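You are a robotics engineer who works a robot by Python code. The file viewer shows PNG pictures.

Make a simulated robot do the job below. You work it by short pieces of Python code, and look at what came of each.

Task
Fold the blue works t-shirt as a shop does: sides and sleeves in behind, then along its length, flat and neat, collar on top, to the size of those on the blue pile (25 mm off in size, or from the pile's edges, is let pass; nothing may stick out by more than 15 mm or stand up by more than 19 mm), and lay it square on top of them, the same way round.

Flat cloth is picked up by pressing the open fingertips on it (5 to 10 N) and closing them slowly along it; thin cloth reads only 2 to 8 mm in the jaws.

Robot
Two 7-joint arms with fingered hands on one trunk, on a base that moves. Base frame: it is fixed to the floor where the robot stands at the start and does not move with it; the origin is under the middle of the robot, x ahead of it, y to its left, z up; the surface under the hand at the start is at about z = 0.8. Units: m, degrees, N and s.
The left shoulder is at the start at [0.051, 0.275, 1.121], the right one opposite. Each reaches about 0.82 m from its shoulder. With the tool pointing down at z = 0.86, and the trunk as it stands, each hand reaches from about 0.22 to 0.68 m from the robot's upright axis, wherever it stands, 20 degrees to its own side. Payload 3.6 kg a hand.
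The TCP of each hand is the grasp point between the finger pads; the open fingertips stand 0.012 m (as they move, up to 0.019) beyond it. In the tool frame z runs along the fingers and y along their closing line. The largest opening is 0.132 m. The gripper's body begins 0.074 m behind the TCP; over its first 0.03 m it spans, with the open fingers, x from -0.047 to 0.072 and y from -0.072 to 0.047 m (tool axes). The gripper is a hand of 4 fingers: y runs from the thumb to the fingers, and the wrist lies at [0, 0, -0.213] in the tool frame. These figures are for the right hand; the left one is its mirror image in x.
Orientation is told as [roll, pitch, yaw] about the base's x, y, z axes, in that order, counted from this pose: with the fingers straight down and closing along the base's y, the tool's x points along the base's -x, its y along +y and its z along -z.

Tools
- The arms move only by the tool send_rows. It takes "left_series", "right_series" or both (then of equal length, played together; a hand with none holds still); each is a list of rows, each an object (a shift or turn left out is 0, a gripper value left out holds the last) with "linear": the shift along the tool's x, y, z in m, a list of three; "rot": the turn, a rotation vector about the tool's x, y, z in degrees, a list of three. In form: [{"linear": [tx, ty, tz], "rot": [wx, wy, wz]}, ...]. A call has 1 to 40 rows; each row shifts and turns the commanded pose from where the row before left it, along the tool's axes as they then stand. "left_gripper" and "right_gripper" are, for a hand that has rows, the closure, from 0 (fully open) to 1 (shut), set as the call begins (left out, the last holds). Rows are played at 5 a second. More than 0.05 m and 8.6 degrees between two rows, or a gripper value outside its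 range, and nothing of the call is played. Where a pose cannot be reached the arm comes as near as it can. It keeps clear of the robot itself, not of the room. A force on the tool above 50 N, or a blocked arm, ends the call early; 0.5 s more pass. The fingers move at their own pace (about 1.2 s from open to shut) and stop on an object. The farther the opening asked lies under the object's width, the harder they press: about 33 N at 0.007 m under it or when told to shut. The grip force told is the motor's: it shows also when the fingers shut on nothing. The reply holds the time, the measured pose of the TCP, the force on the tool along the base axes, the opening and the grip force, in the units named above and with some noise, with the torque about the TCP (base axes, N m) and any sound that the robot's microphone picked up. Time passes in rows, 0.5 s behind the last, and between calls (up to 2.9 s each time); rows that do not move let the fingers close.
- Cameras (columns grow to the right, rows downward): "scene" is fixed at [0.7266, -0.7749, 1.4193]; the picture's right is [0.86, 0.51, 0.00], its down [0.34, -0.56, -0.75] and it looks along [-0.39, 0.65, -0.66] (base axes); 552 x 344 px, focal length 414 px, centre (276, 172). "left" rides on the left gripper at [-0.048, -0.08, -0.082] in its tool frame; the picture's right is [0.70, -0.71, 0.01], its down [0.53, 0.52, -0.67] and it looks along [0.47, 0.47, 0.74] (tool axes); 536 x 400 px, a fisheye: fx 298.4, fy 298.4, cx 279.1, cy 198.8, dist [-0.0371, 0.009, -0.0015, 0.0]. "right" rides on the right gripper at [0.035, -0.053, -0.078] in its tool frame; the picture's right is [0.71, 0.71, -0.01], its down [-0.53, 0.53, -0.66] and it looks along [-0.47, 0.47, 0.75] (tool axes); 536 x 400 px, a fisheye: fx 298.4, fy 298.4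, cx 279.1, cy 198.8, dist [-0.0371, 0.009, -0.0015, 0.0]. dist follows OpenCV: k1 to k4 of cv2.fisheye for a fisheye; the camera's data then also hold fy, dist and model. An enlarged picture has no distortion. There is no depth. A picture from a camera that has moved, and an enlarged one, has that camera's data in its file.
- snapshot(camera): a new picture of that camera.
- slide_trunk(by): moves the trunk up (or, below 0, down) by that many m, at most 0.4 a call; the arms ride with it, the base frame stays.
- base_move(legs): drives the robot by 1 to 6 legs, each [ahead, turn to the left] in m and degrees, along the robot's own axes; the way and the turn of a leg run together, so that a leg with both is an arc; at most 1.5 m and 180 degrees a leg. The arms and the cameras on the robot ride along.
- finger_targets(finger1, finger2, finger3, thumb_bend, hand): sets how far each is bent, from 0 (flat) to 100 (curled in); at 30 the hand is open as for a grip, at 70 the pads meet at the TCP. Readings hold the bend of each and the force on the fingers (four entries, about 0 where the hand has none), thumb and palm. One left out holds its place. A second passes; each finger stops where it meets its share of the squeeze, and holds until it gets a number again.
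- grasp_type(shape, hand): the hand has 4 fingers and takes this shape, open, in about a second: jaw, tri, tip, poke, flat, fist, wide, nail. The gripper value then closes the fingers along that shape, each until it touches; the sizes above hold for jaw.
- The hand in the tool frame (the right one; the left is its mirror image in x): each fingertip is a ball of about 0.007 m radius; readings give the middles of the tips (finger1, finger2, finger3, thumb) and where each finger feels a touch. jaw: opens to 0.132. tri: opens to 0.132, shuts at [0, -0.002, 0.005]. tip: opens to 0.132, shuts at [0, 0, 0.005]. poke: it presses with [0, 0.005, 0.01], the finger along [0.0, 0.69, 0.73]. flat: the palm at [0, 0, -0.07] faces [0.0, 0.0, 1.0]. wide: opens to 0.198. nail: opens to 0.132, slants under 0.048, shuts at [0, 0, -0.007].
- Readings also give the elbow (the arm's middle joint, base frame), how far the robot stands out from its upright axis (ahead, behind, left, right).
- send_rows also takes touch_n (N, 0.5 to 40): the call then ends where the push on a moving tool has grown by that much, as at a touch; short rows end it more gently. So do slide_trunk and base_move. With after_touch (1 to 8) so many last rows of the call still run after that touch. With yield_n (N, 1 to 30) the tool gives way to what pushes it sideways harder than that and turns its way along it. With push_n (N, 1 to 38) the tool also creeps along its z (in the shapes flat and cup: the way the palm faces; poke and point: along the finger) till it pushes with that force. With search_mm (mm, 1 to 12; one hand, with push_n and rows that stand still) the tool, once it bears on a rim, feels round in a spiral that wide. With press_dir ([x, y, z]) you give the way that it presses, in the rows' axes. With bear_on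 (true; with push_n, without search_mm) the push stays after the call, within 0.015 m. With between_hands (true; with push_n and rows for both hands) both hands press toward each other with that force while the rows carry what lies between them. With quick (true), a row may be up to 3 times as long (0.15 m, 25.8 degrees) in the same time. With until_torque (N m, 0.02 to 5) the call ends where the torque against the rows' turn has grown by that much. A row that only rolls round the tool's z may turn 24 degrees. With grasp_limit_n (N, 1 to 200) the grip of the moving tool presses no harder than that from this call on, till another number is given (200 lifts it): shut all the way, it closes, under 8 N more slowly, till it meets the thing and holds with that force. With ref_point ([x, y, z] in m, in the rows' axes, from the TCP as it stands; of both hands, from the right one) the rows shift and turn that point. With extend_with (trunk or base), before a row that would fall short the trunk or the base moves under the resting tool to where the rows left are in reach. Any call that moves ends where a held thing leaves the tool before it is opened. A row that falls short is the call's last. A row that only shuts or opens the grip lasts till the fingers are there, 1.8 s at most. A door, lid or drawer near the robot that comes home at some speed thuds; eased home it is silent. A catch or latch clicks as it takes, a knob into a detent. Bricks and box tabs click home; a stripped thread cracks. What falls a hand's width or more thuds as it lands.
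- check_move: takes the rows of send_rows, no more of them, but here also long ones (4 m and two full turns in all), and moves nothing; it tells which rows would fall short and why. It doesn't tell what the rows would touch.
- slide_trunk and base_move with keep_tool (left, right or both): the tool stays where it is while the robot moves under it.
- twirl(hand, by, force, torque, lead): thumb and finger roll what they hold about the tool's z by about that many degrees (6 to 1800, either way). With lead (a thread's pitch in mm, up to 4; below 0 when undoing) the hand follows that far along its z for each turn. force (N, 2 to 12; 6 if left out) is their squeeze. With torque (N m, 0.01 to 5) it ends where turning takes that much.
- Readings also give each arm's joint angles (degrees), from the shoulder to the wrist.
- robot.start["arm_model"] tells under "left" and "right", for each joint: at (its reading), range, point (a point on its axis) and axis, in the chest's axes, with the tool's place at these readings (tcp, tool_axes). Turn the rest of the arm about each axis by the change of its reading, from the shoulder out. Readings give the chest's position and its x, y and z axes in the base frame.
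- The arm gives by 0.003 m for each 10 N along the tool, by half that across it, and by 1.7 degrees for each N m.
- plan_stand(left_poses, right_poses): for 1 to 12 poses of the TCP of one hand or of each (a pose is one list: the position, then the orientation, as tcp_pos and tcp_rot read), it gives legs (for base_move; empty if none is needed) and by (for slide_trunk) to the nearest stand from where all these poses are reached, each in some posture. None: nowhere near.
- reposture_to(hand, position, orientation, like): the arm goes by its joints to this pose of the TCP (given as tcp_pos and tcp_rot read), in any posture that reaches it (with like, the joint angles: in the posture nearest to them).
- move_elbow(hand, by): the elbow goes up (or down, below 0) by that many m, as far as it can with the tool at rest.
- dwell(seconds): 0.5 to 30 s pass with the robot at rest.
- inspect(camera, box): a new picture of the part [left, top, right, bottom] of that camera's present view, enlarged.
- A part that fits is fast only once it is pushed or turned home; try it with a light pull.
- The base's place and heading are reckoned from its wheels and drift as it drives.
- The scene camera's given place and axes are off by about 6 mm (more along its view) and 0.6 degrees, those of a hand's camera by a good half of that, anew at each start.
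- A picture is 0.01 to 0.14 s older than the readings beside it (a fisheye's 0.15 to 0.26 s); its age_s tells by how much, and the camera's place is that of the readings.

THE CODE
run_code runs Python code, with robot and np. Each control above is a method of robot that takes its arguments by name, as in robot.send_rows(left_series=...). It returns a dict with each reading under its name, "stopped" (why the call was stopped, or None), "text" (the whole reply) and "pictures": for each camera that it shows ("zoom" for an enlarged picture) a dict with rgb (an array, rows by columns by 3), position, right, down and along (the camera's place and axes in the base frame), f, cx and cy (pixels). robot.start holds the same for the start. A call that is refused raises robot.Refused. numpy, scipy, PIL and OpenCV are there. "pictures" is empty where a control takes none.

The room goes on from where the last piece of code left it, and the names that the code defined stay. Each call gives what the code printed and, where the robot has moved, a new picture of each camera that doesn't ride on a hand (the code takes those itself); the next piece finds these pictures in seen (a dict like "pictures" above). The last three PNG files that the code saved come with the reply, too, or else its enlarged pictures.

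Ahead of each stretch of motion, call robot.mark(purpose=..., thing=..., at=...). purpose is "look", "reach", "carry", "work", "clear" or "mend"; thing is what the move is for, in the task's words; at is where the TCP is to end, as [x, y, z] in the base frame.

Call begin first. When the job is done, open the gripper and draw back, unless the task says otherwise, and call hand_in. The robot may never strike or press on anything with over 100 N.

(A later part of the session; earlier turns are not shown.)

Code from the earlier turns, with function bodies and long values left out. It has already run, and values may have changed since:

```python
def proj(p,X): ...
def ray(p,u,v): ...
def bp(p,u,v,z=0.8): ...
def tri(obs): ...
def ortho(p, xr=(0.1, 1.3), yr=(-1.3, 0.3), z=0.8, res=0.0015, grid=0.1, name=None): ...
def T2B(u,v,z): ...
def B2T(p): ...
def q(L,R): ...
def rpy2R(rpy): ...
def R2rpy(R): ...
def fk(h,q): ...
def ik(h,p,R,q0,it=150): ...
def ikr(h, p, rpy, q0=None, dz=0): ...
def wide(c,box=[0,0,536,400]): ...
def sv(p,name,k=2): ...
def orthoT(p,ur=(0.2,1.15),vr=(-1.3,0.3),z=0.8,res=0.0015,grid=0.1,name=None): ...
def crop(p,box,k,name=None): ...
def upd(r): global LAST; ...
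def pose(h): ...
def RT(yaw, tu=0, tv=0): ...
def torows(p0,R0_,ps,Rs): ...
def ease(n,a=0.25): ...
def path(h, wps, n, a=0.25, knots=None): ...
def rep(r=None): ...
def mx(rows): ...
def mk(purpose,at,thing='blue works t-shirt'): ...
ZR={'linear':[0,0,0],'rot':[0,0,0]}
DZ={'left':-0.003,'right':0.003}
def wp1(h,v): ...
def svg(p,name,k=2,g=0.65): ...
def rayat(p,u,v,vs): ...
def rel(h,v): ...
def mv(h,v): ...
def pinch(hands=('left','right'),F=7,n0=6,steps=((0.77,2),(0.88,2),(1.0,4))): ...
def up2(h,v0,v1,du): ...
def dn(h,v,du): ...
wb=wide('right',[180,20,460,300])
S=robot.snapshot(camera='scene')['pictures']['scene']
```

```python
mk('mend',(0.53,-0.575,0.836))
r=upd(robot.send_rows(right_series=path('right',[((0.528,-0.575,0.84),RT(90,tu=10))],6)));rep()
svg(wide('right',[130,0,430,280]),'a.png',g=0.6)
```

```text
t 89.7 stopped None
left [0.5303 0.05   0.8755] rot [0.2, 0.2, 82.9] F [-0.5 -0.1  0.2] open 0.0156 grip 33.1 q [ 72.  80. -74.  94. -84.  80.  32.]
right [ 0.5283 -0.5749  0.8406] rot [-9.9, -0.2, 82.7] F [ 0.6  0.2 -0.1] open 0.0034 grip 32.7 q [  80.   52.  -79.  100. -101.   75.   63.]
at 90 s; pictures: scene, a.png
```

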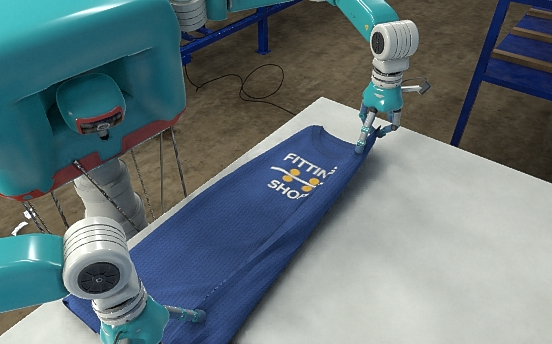

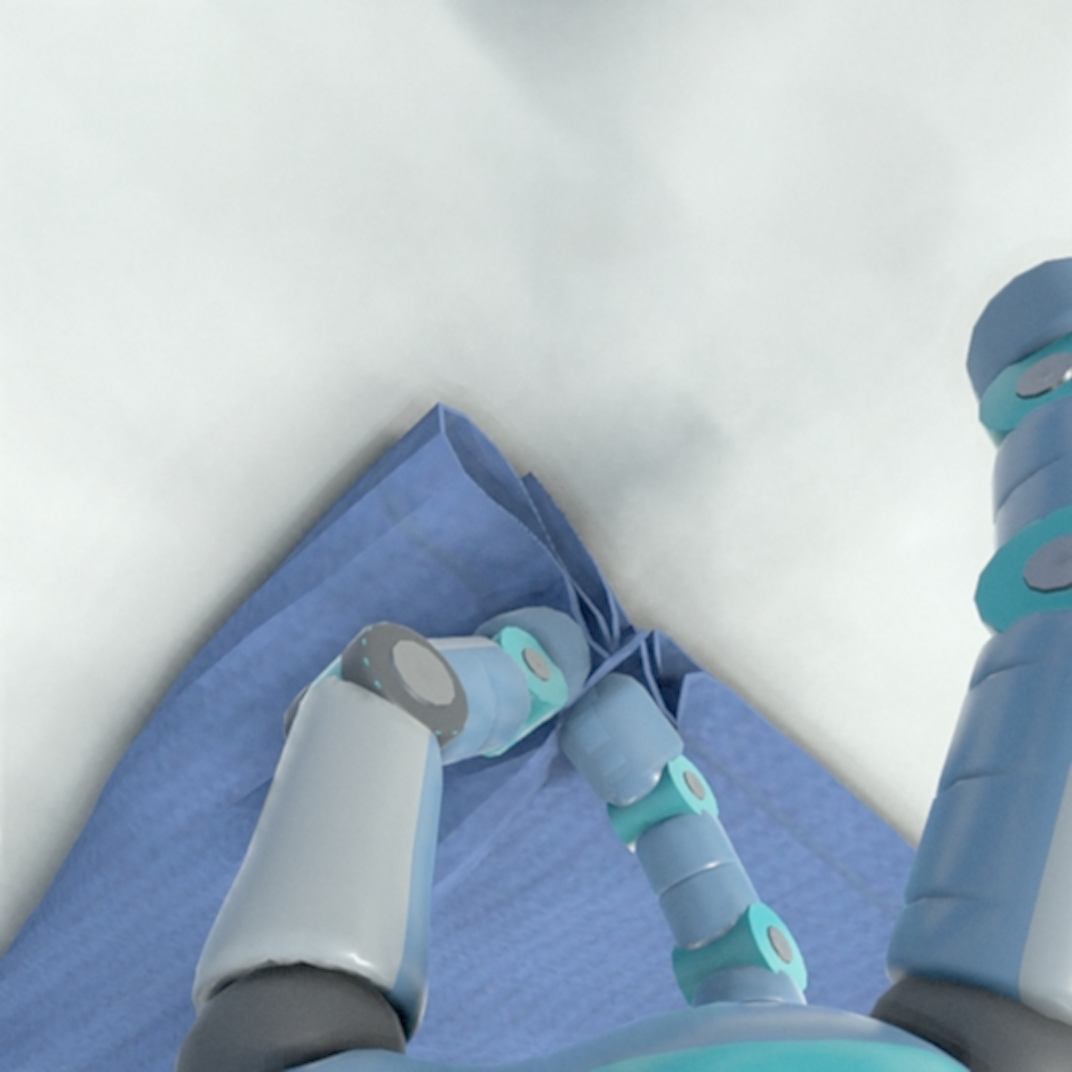

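```python
mk('mend',(0.565,-0.572,0.875))
r=upd(robot.send_rows(right_series=[ZR]*2+path('right',[((0.535,-0.575,0.868),RT(90,tu=6)),((0.56,-0.572,0.875),RT(90))],5),right_gripper=0.66));rep()
wz=wide('right',[130,0,430,280]);svg(wz,'a.png',g=0.6)
orthoT(wz,ur=(0.45,0.65),vr=(-0.66,-0.46),z=0.807,res=0.0002,grid=0.02,name='b.png')
```

```text
t 92.6 stopped None
left [0.5305 0.0502 0.8757] rot [0.2, 0.2, 82.9] F [-0.8 -0.1 -0.2] open 0.0156 grip 32.7 q [ 72.  80. -74.  94. -84.  80.  32.]
right [ 0.5599 -0.5712  0.8751] rot [-0.1, 0.0, 82.9] F [0.1 0.  0. ] open 0.0456 grip 0.0 q [ 85.  46. -77.  81. -88.  84.  50.]
at 93 s; pictures: scene, a.png, b.png
```

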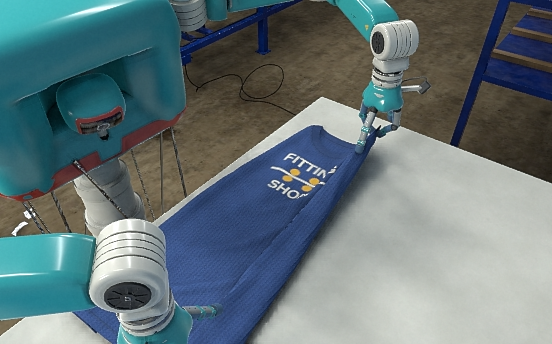

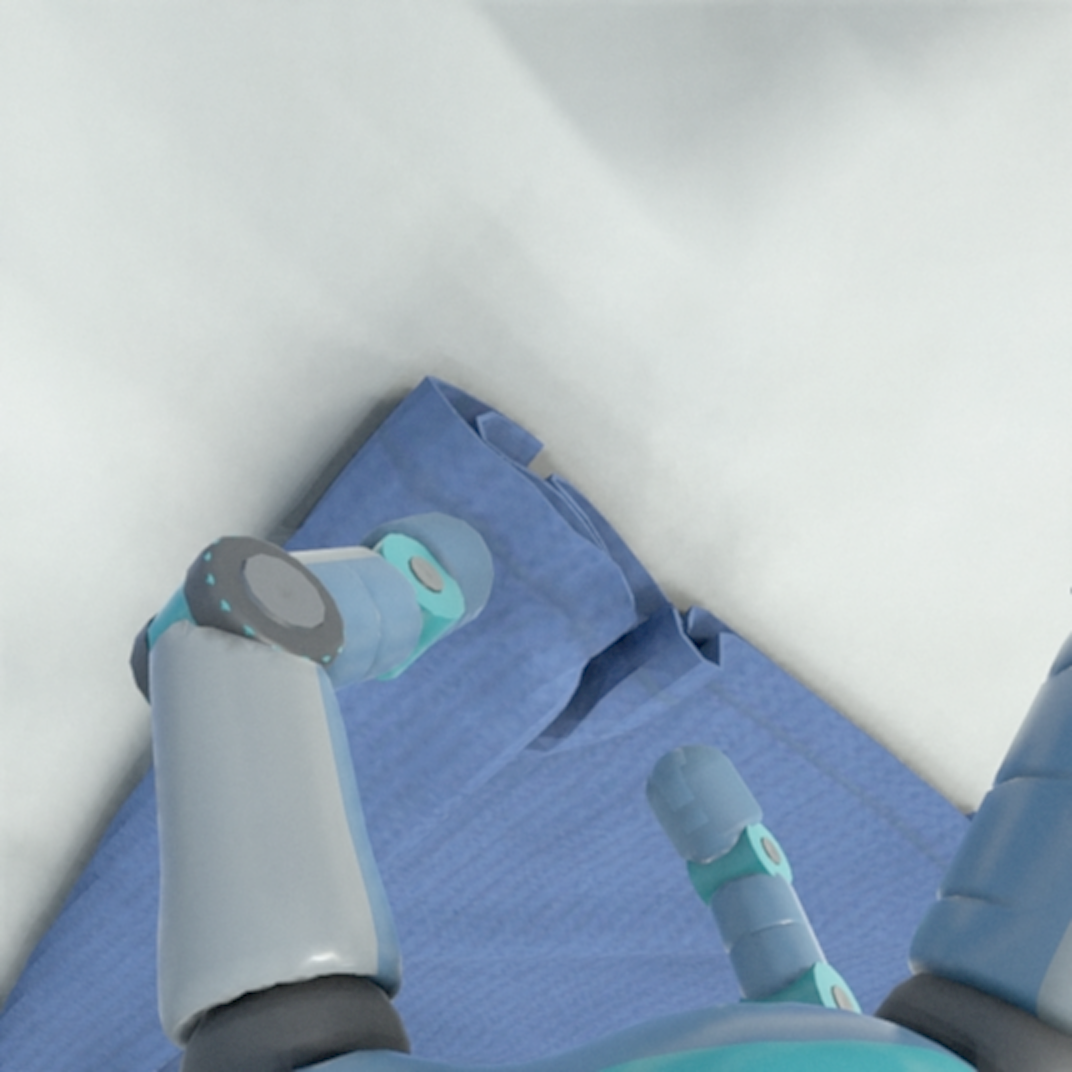

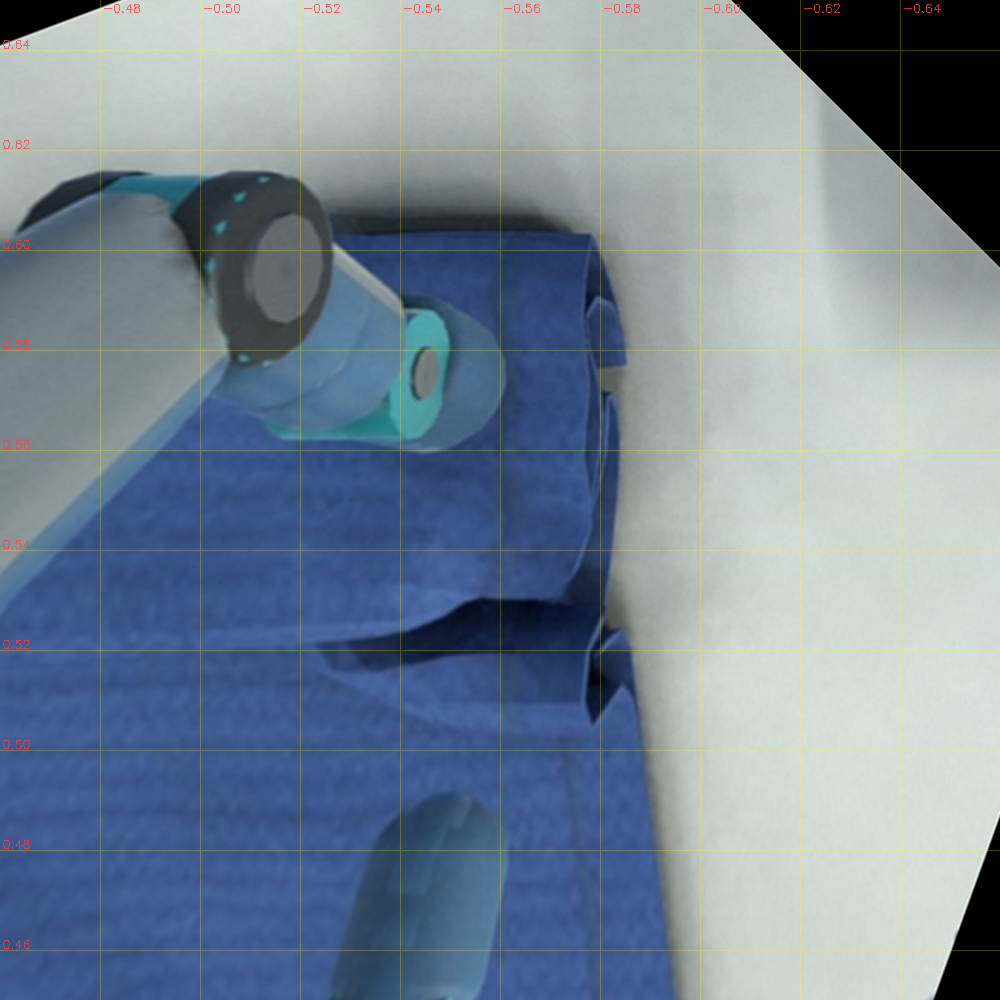

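```python
mk('mend',(0.675,-0.578,0.826))
r=upd(robot.send_rows(right_series=path('right',[((0.608,-0.565,0.855),RT(90,tu=12)),((0.611,-0.564,0.832),RT(90,tu=12))],6)));rep()
r=upd(robot.send_rows(right_series=[ZR]*4,push_n=3.5));rep()
svg(wide('right',[130,0,430,280]),'a.png',g=0.6)
p,R=pose('right');d=R.T@T2B(0.065,-0.012,0)
rows=[{'linear':(d*w).tolist(),'rot':[0,0,0]} for w in np.diff(np.r_[0,ease(8)])]
r=upd(robot.send_rows(right_series=rows,push_n=3.5));rep()
svg(wide('right',[130,0,500,330]),'b.png',g=0.6)
```

```text
t 94.1 stopped None
left [0.5303 0.0501 0.8758] rot [0.2, 0.2, 82.9] F [-0.7 -0.1 -0.2] open 0.0156 grip 33.4 q [ 72.  80. -74.  94. -84.  80.  32.]
right [ 0.6111 -0.5646  0.8324] rot [-12.1, 0.1, 82.9] F [ 0.5 -0.   0.2] open 0.0456 grip 0.1 q [  82.   42.  -79.   77. -100.   72.   51.]
t 95.4 stopped None
left [0.5304 0.0502 0.8757] rot [0.2, 0.2, 82.9] F [-0.8 -0.1 -0.3] open 0.0156 grip 33.3 q [ 72.  80. -74.  94. -84.  80.  32.]
right [ 0.613  -0.5644  0.8267] rot [-12.1, 0.1, 82.9] F [0.2 0.  0.7] open 0.046 grip 0.1 q [  81.   41.  -80.   76. -100.   72.   50.]
t 97.5 stopped None
left [0.5312 0.0502 0.8758] rot [0.2, 0.2, 82.9] F [-0.7 -0.4 -0.1] open 0.0156 grip 33.0 q [ 72.  80. -74.  94. -84.  80.  32.]
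right [ 0.6771 -0.5762  0.8282] rot [-12.1, 0.0, 83.0] F [0.2 0.2 0.2] open 0.0448 grip 0.0 q [ 83.  31. -78.  49. -96.  71.  33.]
at 98 s; pictures: scene, a.png, b.png
```

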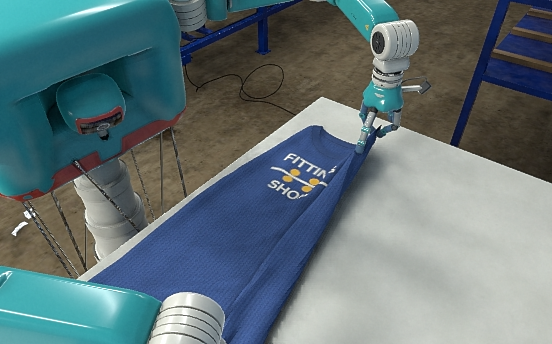

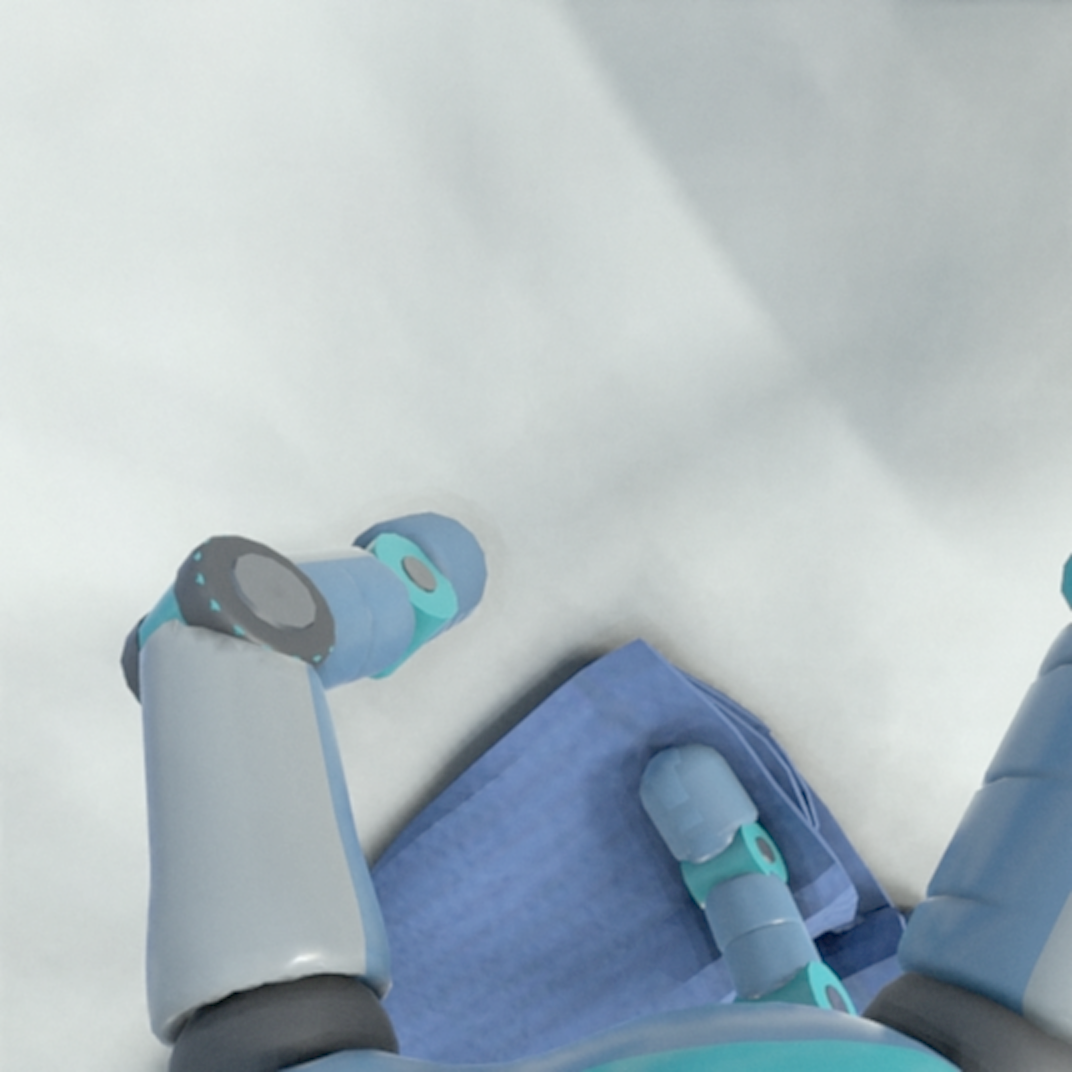

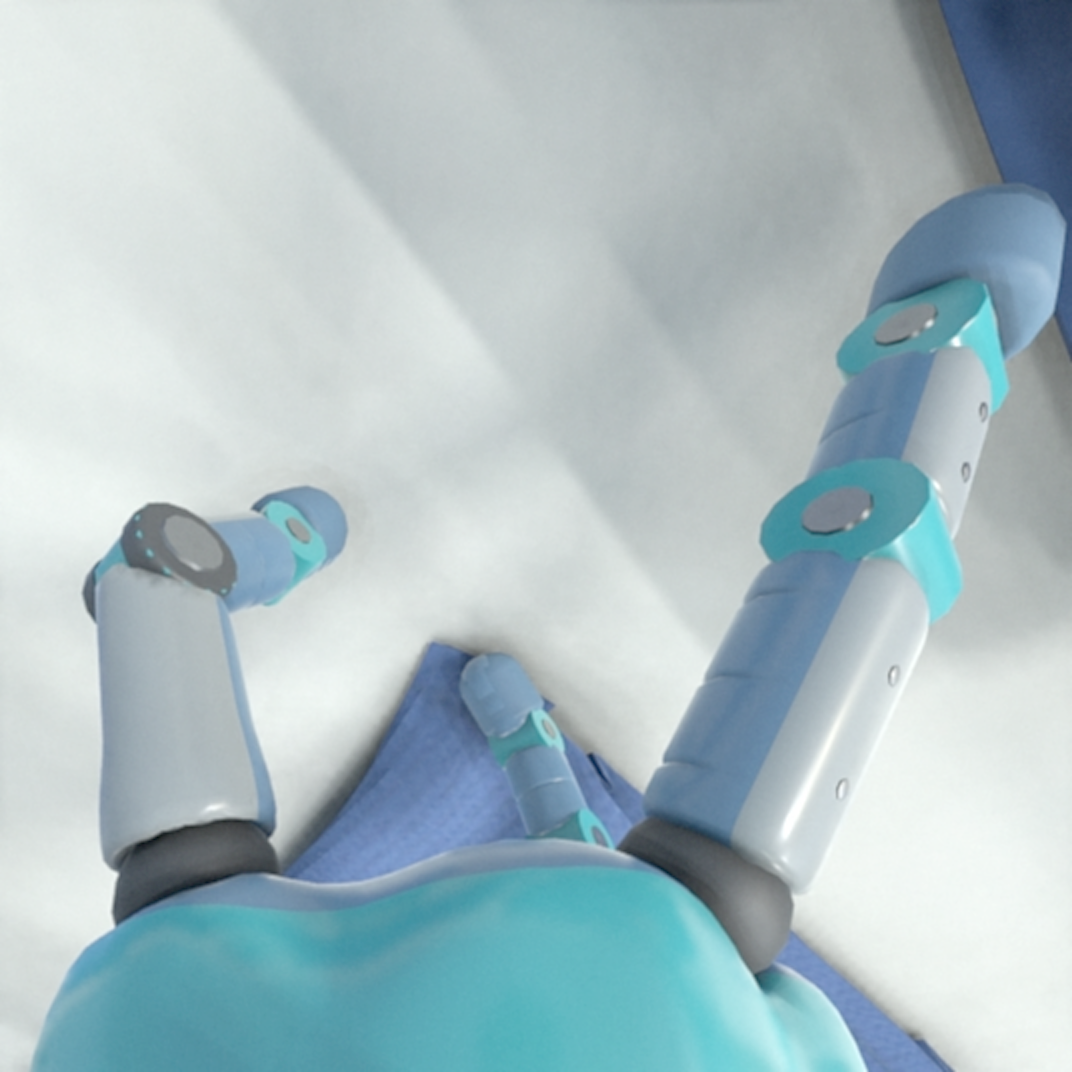

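```python
mk('mend',(0.585,-0.565,0.88))
r=upd(robot.send_rows(right_series=path('right',[((0.668,-0.574,0.862),RT(90,tu=10)),((0.60,-0.56,0.885),RT(90))],7)));rep()
wz=wide('right',[130,0,500,330]);svg(wz,'a.png',g=0.6)
orthoT(wz,ur=(0.42,0.72),vr=(-0.70,-0.40),z=0.807,res=0.0003,grid=0.02,name='b.png')
svg(wide('scene',[50,200,310,344]),'c.png',g=0.55)
```

```text
t 99.5 stopped None
left [0.5313 0.0503 0.8756] rot [0.2, 0.2, 82.9] F [-0.8 -0.  -0.6] open 0.0156 grip 32.9 q [ 72.  80. -74.  94. -84.  80.  32.]
right [ 0.6004 -0.5603  0.8849] rot [0.1, 0.0, 82.5] F [0.3 0.  0. ] open 0.0441 grip 0.0 q [ 87.  38. -76.  66. -88.  87.  42.]
at 99 s; pictures: scene, a.png, b.png, c.png
```

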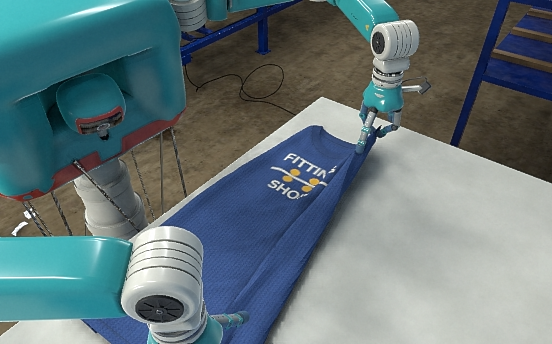

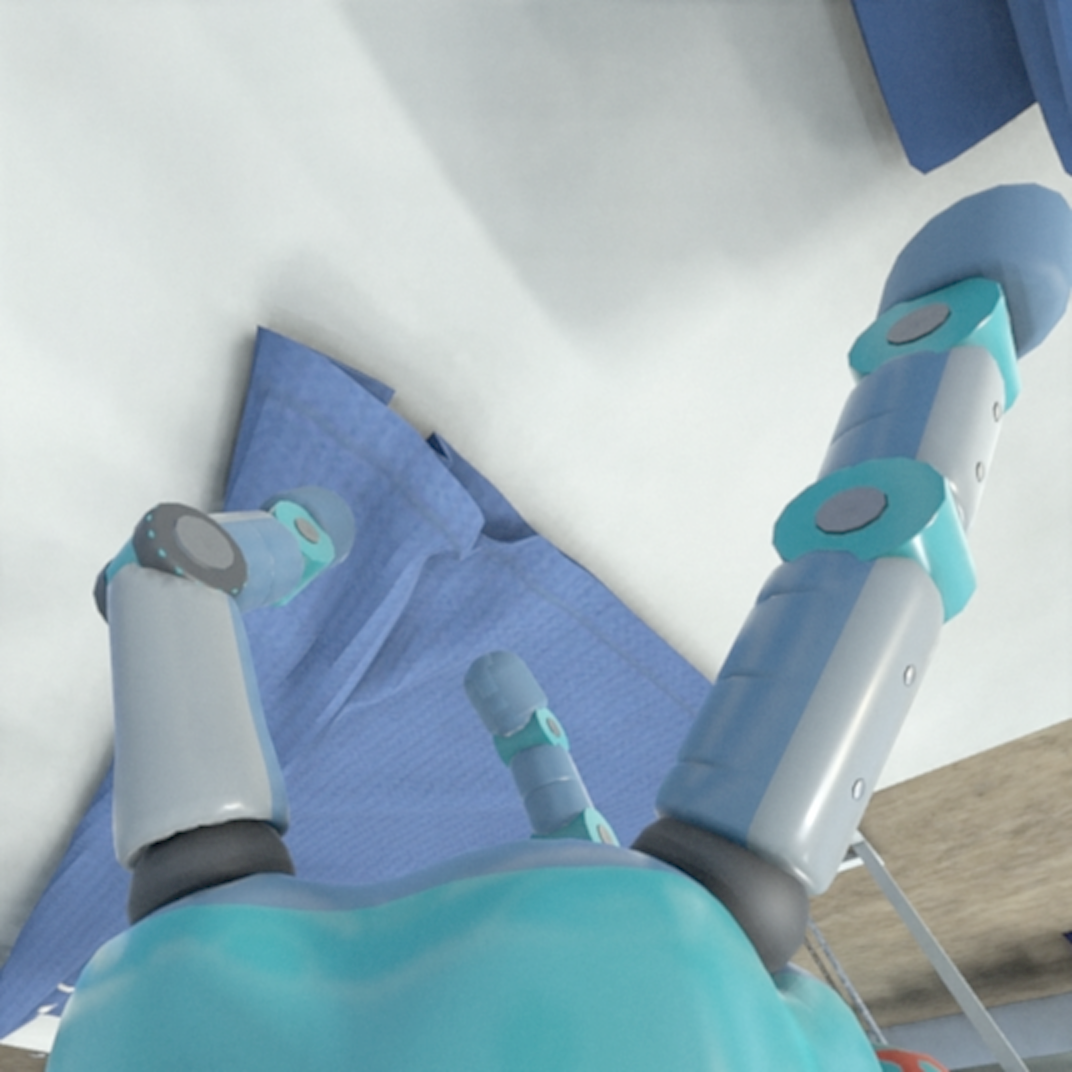

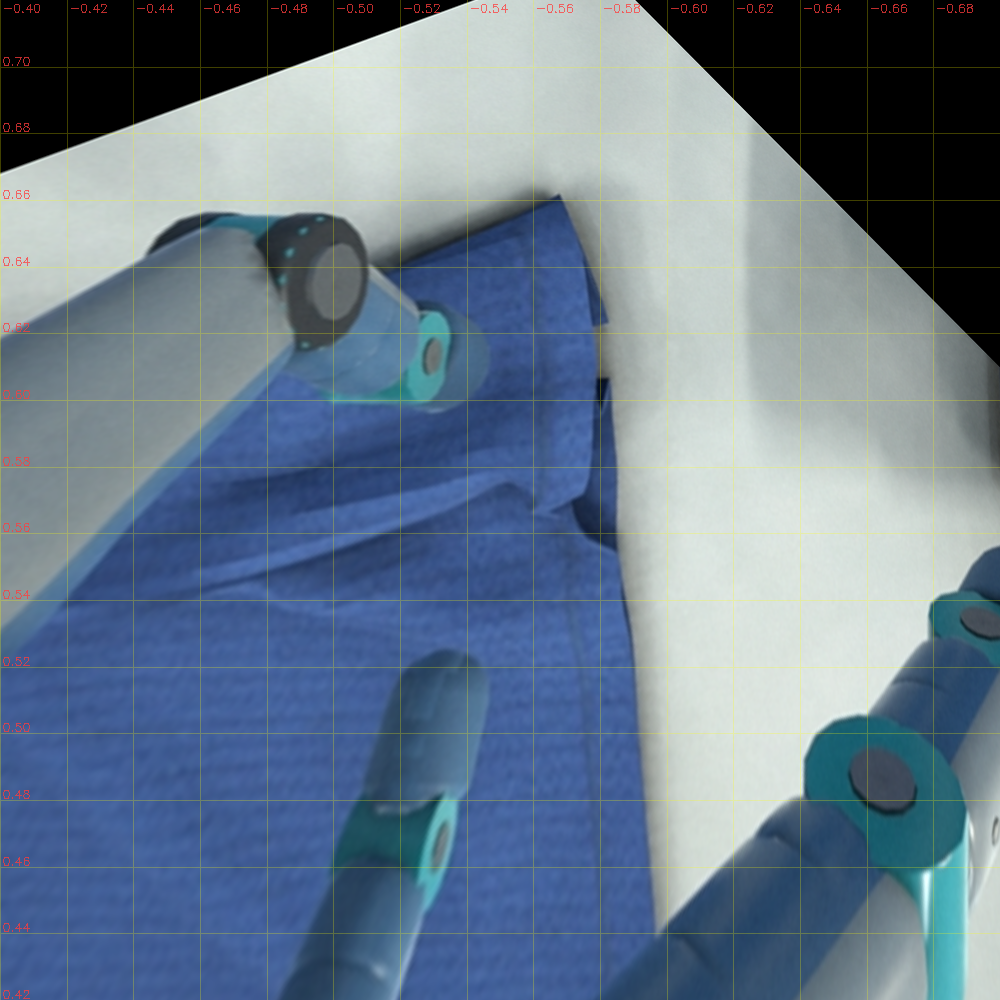

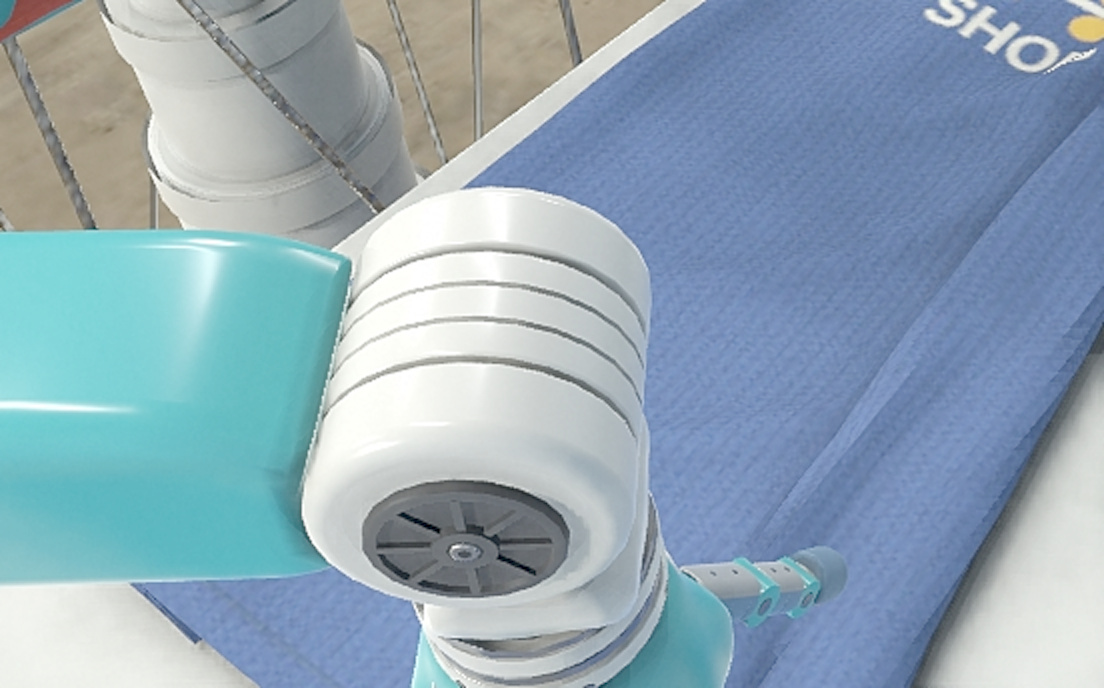

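```python
mk('mend',(0.585,-0.558,0.818))
r=upd(robot.send_rows(right_series=path('right',[((0.585,-0.558,0.826),RT(92))],5)));rep()
pinch(hands=('right',),F=9,n0=5)
svg(wide('right',[160,20,440,300]),'a.png',g=0.6)
r=upd(robot.send_rows(left_series=path('left',[((0.52,0.052,0.90),RT(90))],7),right_series=path('right',[((0.56,-0.568,0.905),RT(90))],7)));rep()
svg(wide('right',[160,20,440,300]),'b.png',g=0.6);svg(wide('left',[330,200,536,400]),'c.png',g=0.6)
```

```text
t 100.8 stopped None
left [0.5312 0.0503 0.8757] rot [0.2, 0.2, 82.9] F [-1.  -0.3 -0.3] open 0.0156 grip 33.2 q [ 72.  80. -74.  94. -84.  80.  32.]
right [ 0.5849 -0.5585  0.8255] rot [-0.2, 0.3, 84.8] F [0.4 0.3 0. ] open 0.0441 grip 0.1 q [ 82.  38. -78.  70. -92.  81.  43.]
t 102.6 stopped None
left [0.5305 0.0502 0.8751] rot [0.2, 0.2, 82.9] F [-0.8 -0.1 -0.4] open 0.0156 grip 32.5 q [ 72.  80. -74.  94. -84.  80.  32.]
right [ 0.5861 -0.5577  0.8187] rot [-0.6, 0.2, 84.8] F [ 0.6 -0.3  9.4] open 0.046 grip 0.0 q [ 81.  37. -78.  70. -92.  80.  43.]
t 106.7 stopped None
left [0.5303 0.0502 0.8756] rot [0.2, 0.2, 82.9] F [-0.6  0.1 -0.3] open 0.0156 grip 33.1 q [ 72.  80. -74.  94. -84.  80.  32.]
right [ 0.5856 -0.5572  0.8156] rot [-0.4, 0.0, 84.9] F [-0.4 -0.6 10.7] open 0.0125 grip 32.7 q [ 81.  37. -78.  69. -92.  80.  43.]
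t 109.0 stopped None
left [0.5208 0.0524 0.8996] rot [0.2, 0.2, 82.5] F [-0.7 -0.5 -0.5] open 0.0156 grip 32.8 q [ 74.  83. -72.  97. -83.  82.  32.]
right [ 0.5604 -0.5689  0.8994] rot [0.2, 0.1, 83.1] F [ 0.3  0.8 -0.5] open 0.0122 grip 32.9 q [ 86.  46. -75.  81. -87.  88.  49.]
at 111 s; pictures: scene, a.png, b.png, c.png
```

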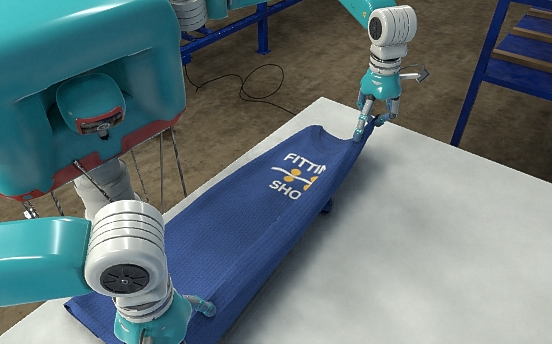

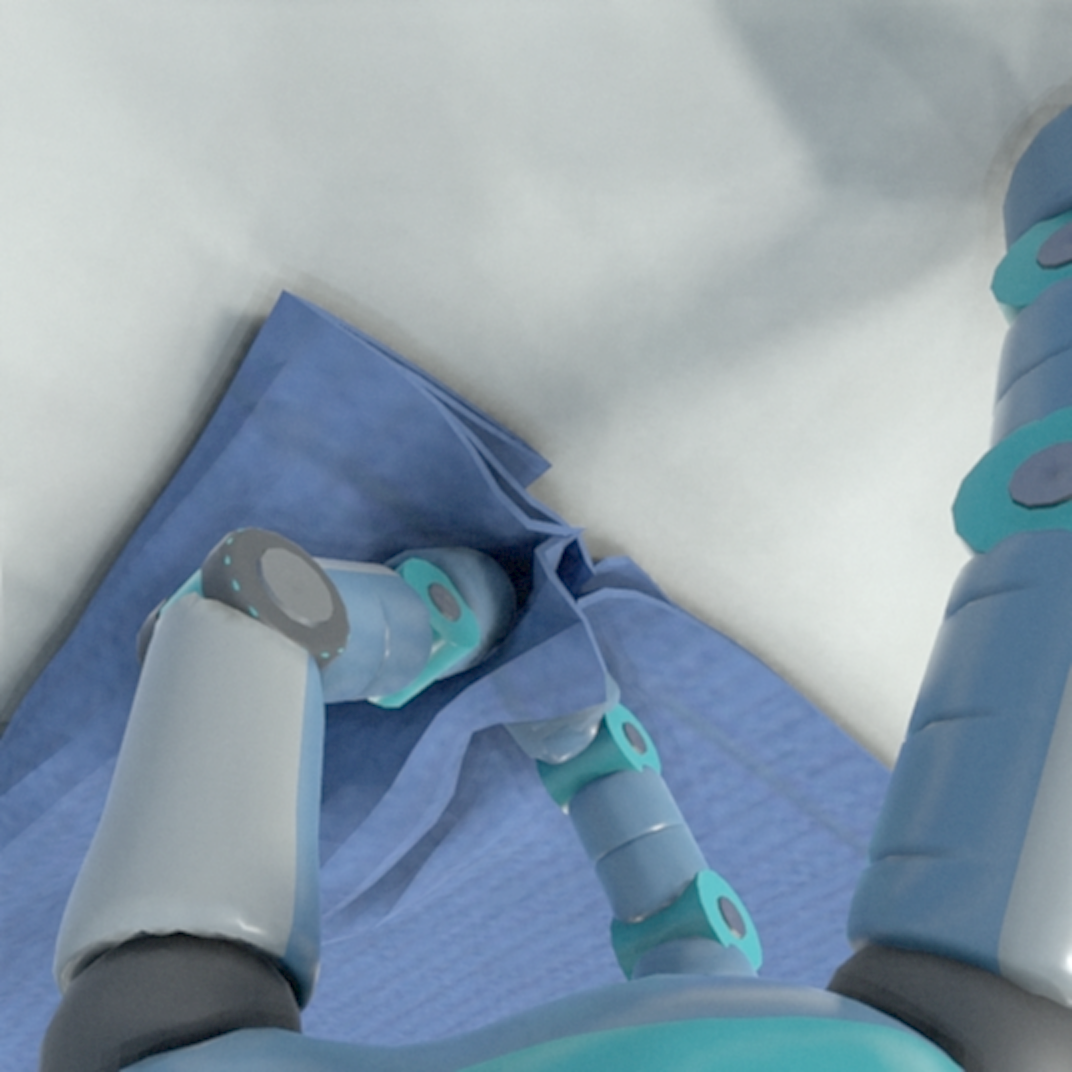

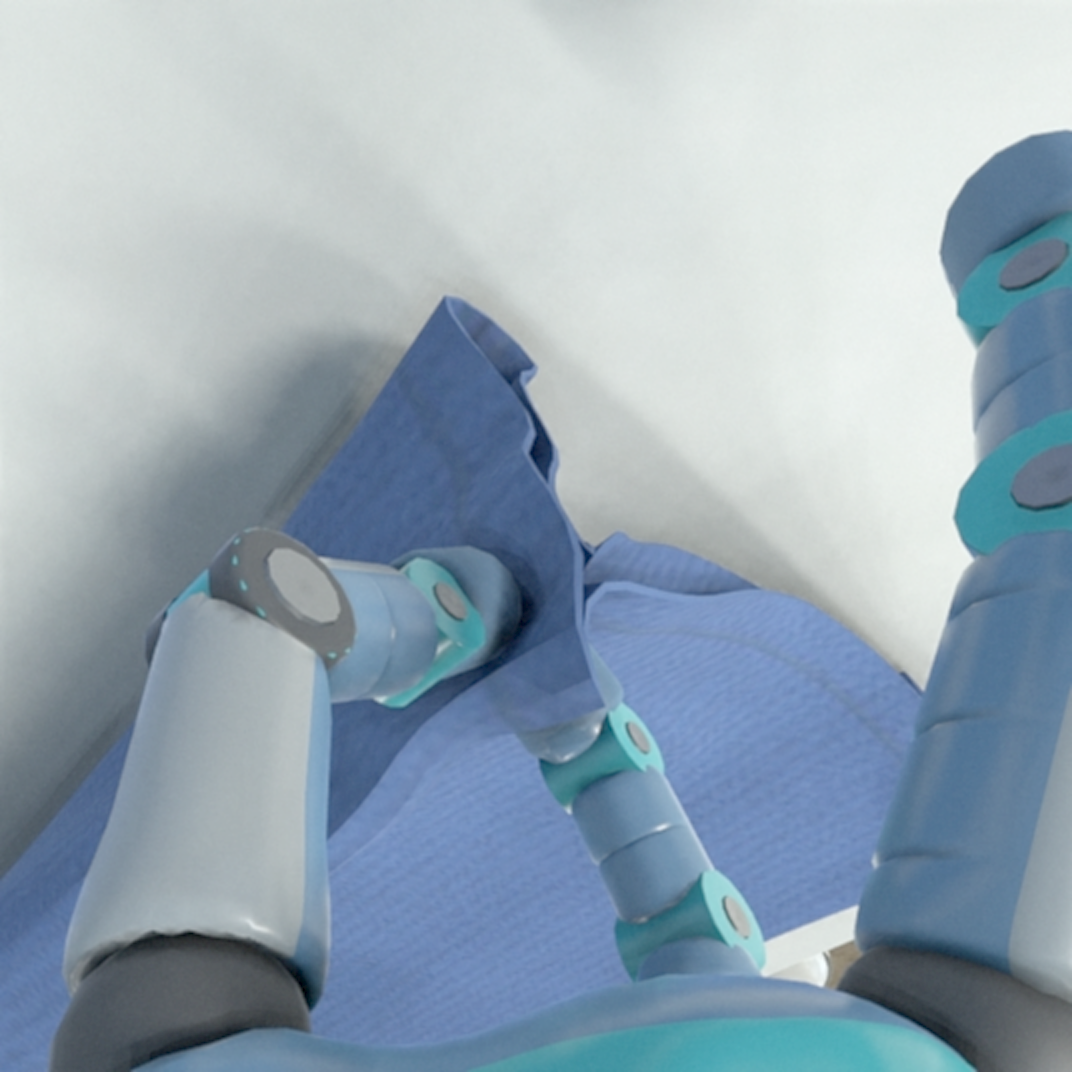

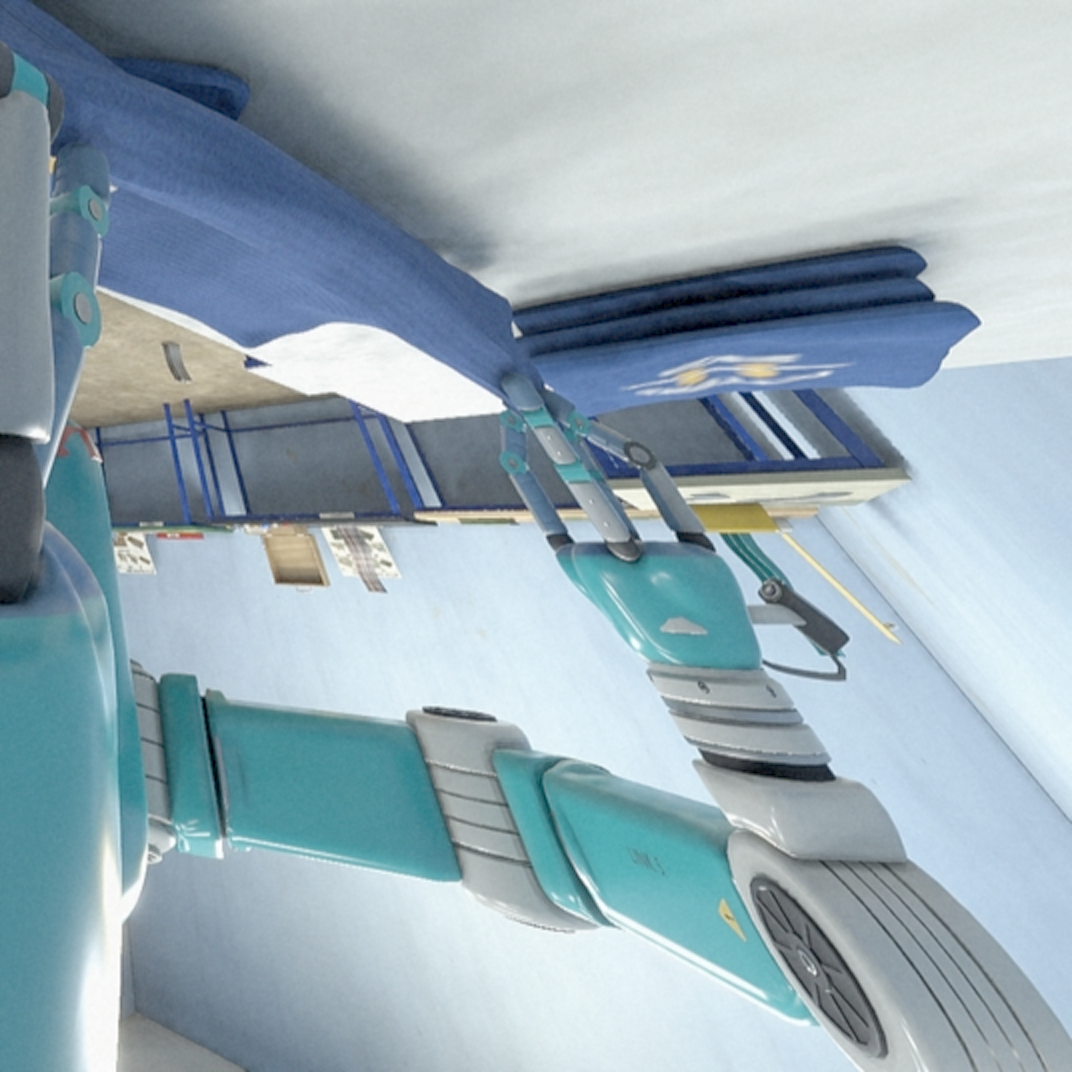

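```python
mk('work',(0.33,0.05,1.06))
def up2(h,v0,v1,du): return path(h,[((0.45+du,v0,0.975+DZ[h]),RT(90)),((0.325+du,v1,1.068+DZ[h]),RT(90))],15)
Lr=up2('left',0.053,0.052,-0.002);Rr=up2('right',-0.574,-0.579,0.012)
r=upd(robot.send_rows(left_series=Lr+[ZR]*2,right_series=Rr+[ZR]*2));rep()
svg(wide('scene',[0,130,230,344]),'a.png',g=0.55);svg(wide('scene',[150,20,380,240]),'b.png',g=0.55);svg(wide('right'),'c.png',g=0.6)
```

```text
t 114.6 stopped None
left [0.3216 0.0503 1.0643] rot [-0.2, -0.3, 83.0] F [-0.9 -0.5 -0.4] open 0.0156 grip 32.8 q [ 84. 118. -57. 130. -58.  98.  40.]
right [ 0.3359 -0.5781  1.0716] rot [0.2, 0.0, 82.6] F [ 0.4  1.1 -0.5] open 0.0122 grip 33.0 q [101.  71. -59. 127. -59.  98.  80.]
at 117 s; pictures: scene, a.png, b.png, c.png
```

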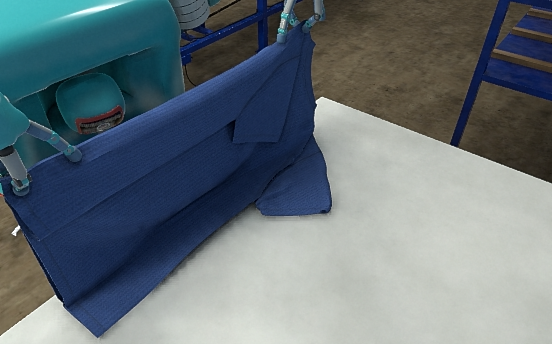

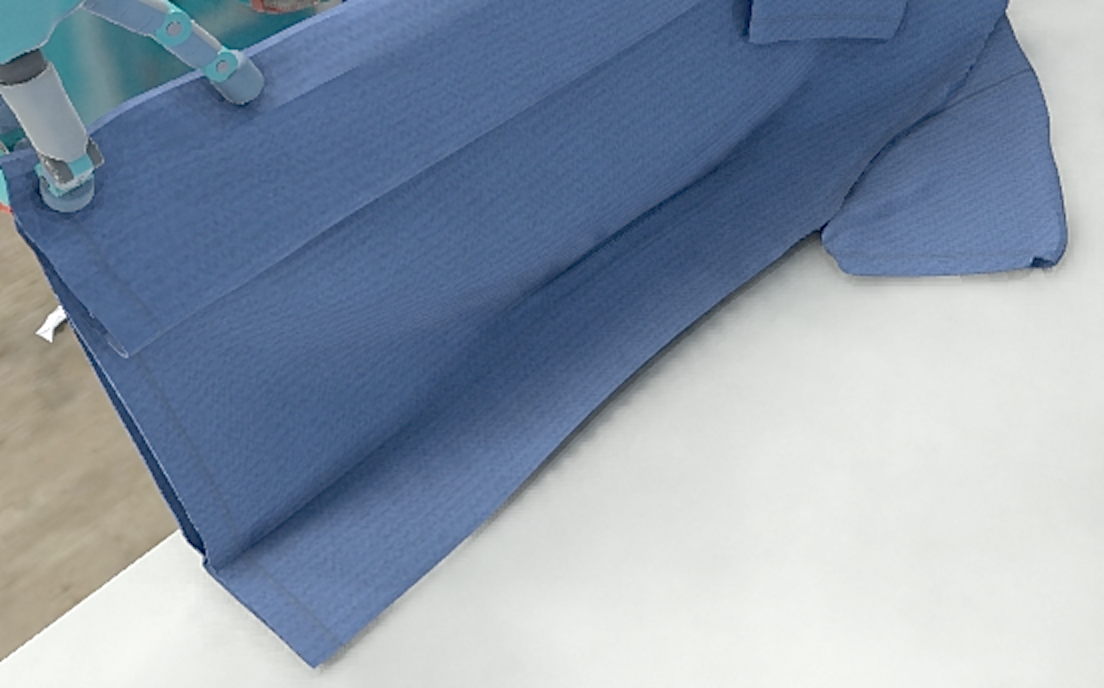

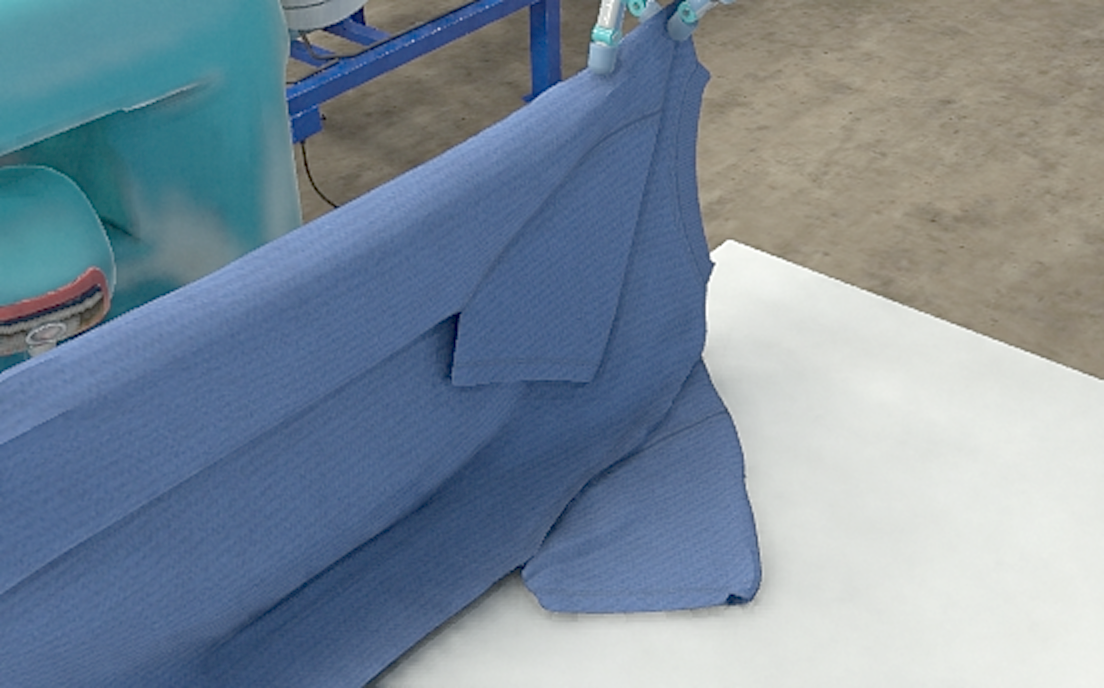

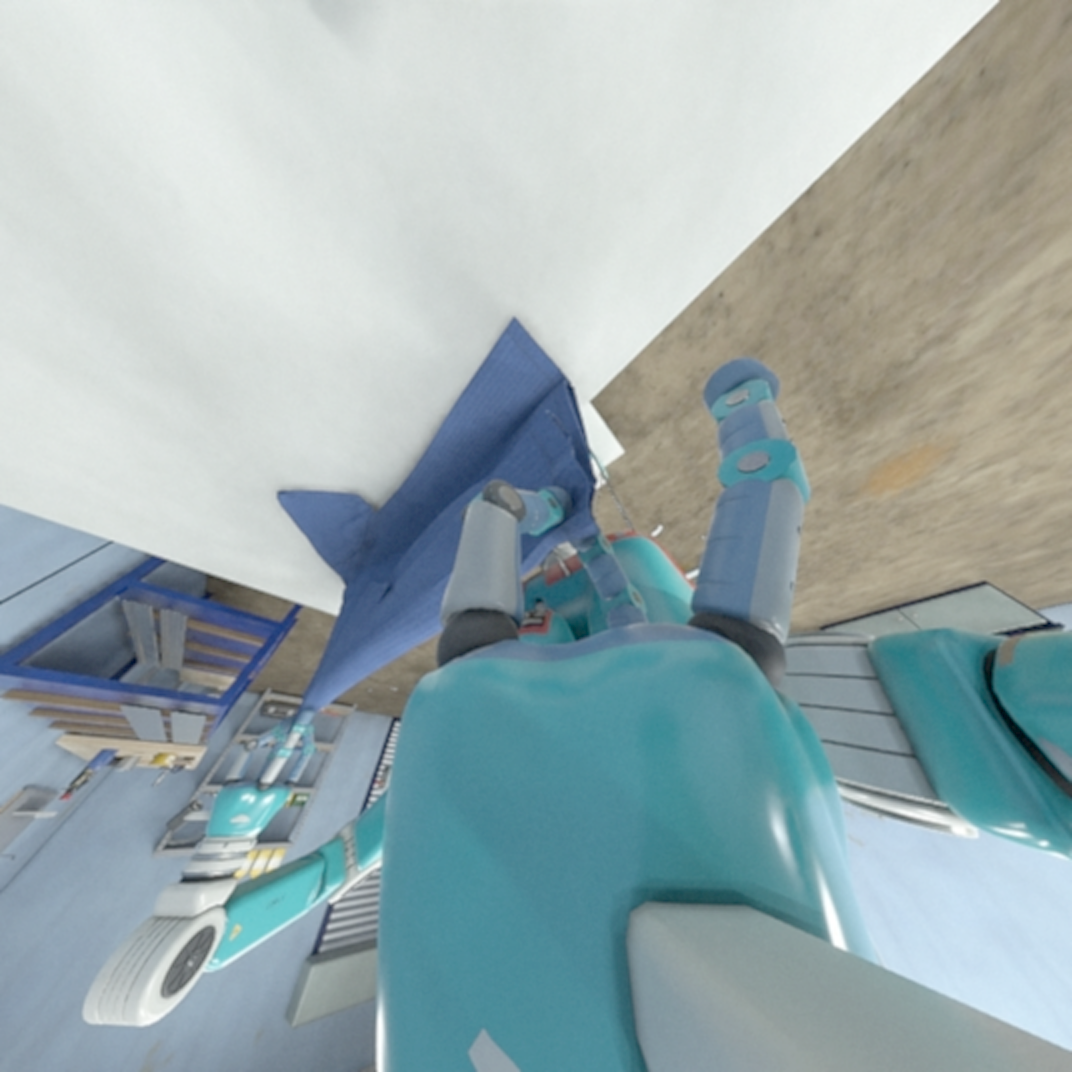

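```python
mk('work',(0.322,0.06,1.065))
r=upd(robot.send_rows(left_series=path('left',[((0.322,0.060,1.066),RT(90))],3)+[ZR]*3,right_series=path('right',[((0.334,-0.582,1.072),RT(90))],3)+[ZR]*3));rep();print(r['left_mean force'],r['right_mean force'])
svg(wide('scene',[0,20,380,344]),'a.png',g=0.55);svg(wide('left',[170,130,300,260]),'b.png',g=0.6);svg(wide('right',[200,100,360,260]),'c.png',g=0.6)
```

```text
t 118.6 stopped None
left [0.3221 0.0597 1.066 ] rot [0.3, 0.1, 82.5] F [-1.1 -2.6 -0.7] open 0.0156 grip 33.4 q [ 84. 119. -57. 129. -58.  98.  37.]
right [ 0.3345 -0.5819  1.0719] rot [0.2, -0.1, 82.6] F [ 0.3  2.8 -0.6] open 0.0122 grip 33.1 q [100.  72. -59. 128. -59.  98.  80.]
[-1.18, -2.3, -0.65] [0.71, 2.57, -0.64]
at 120 s; pictures: scene, a.png, b.png, c.png
```

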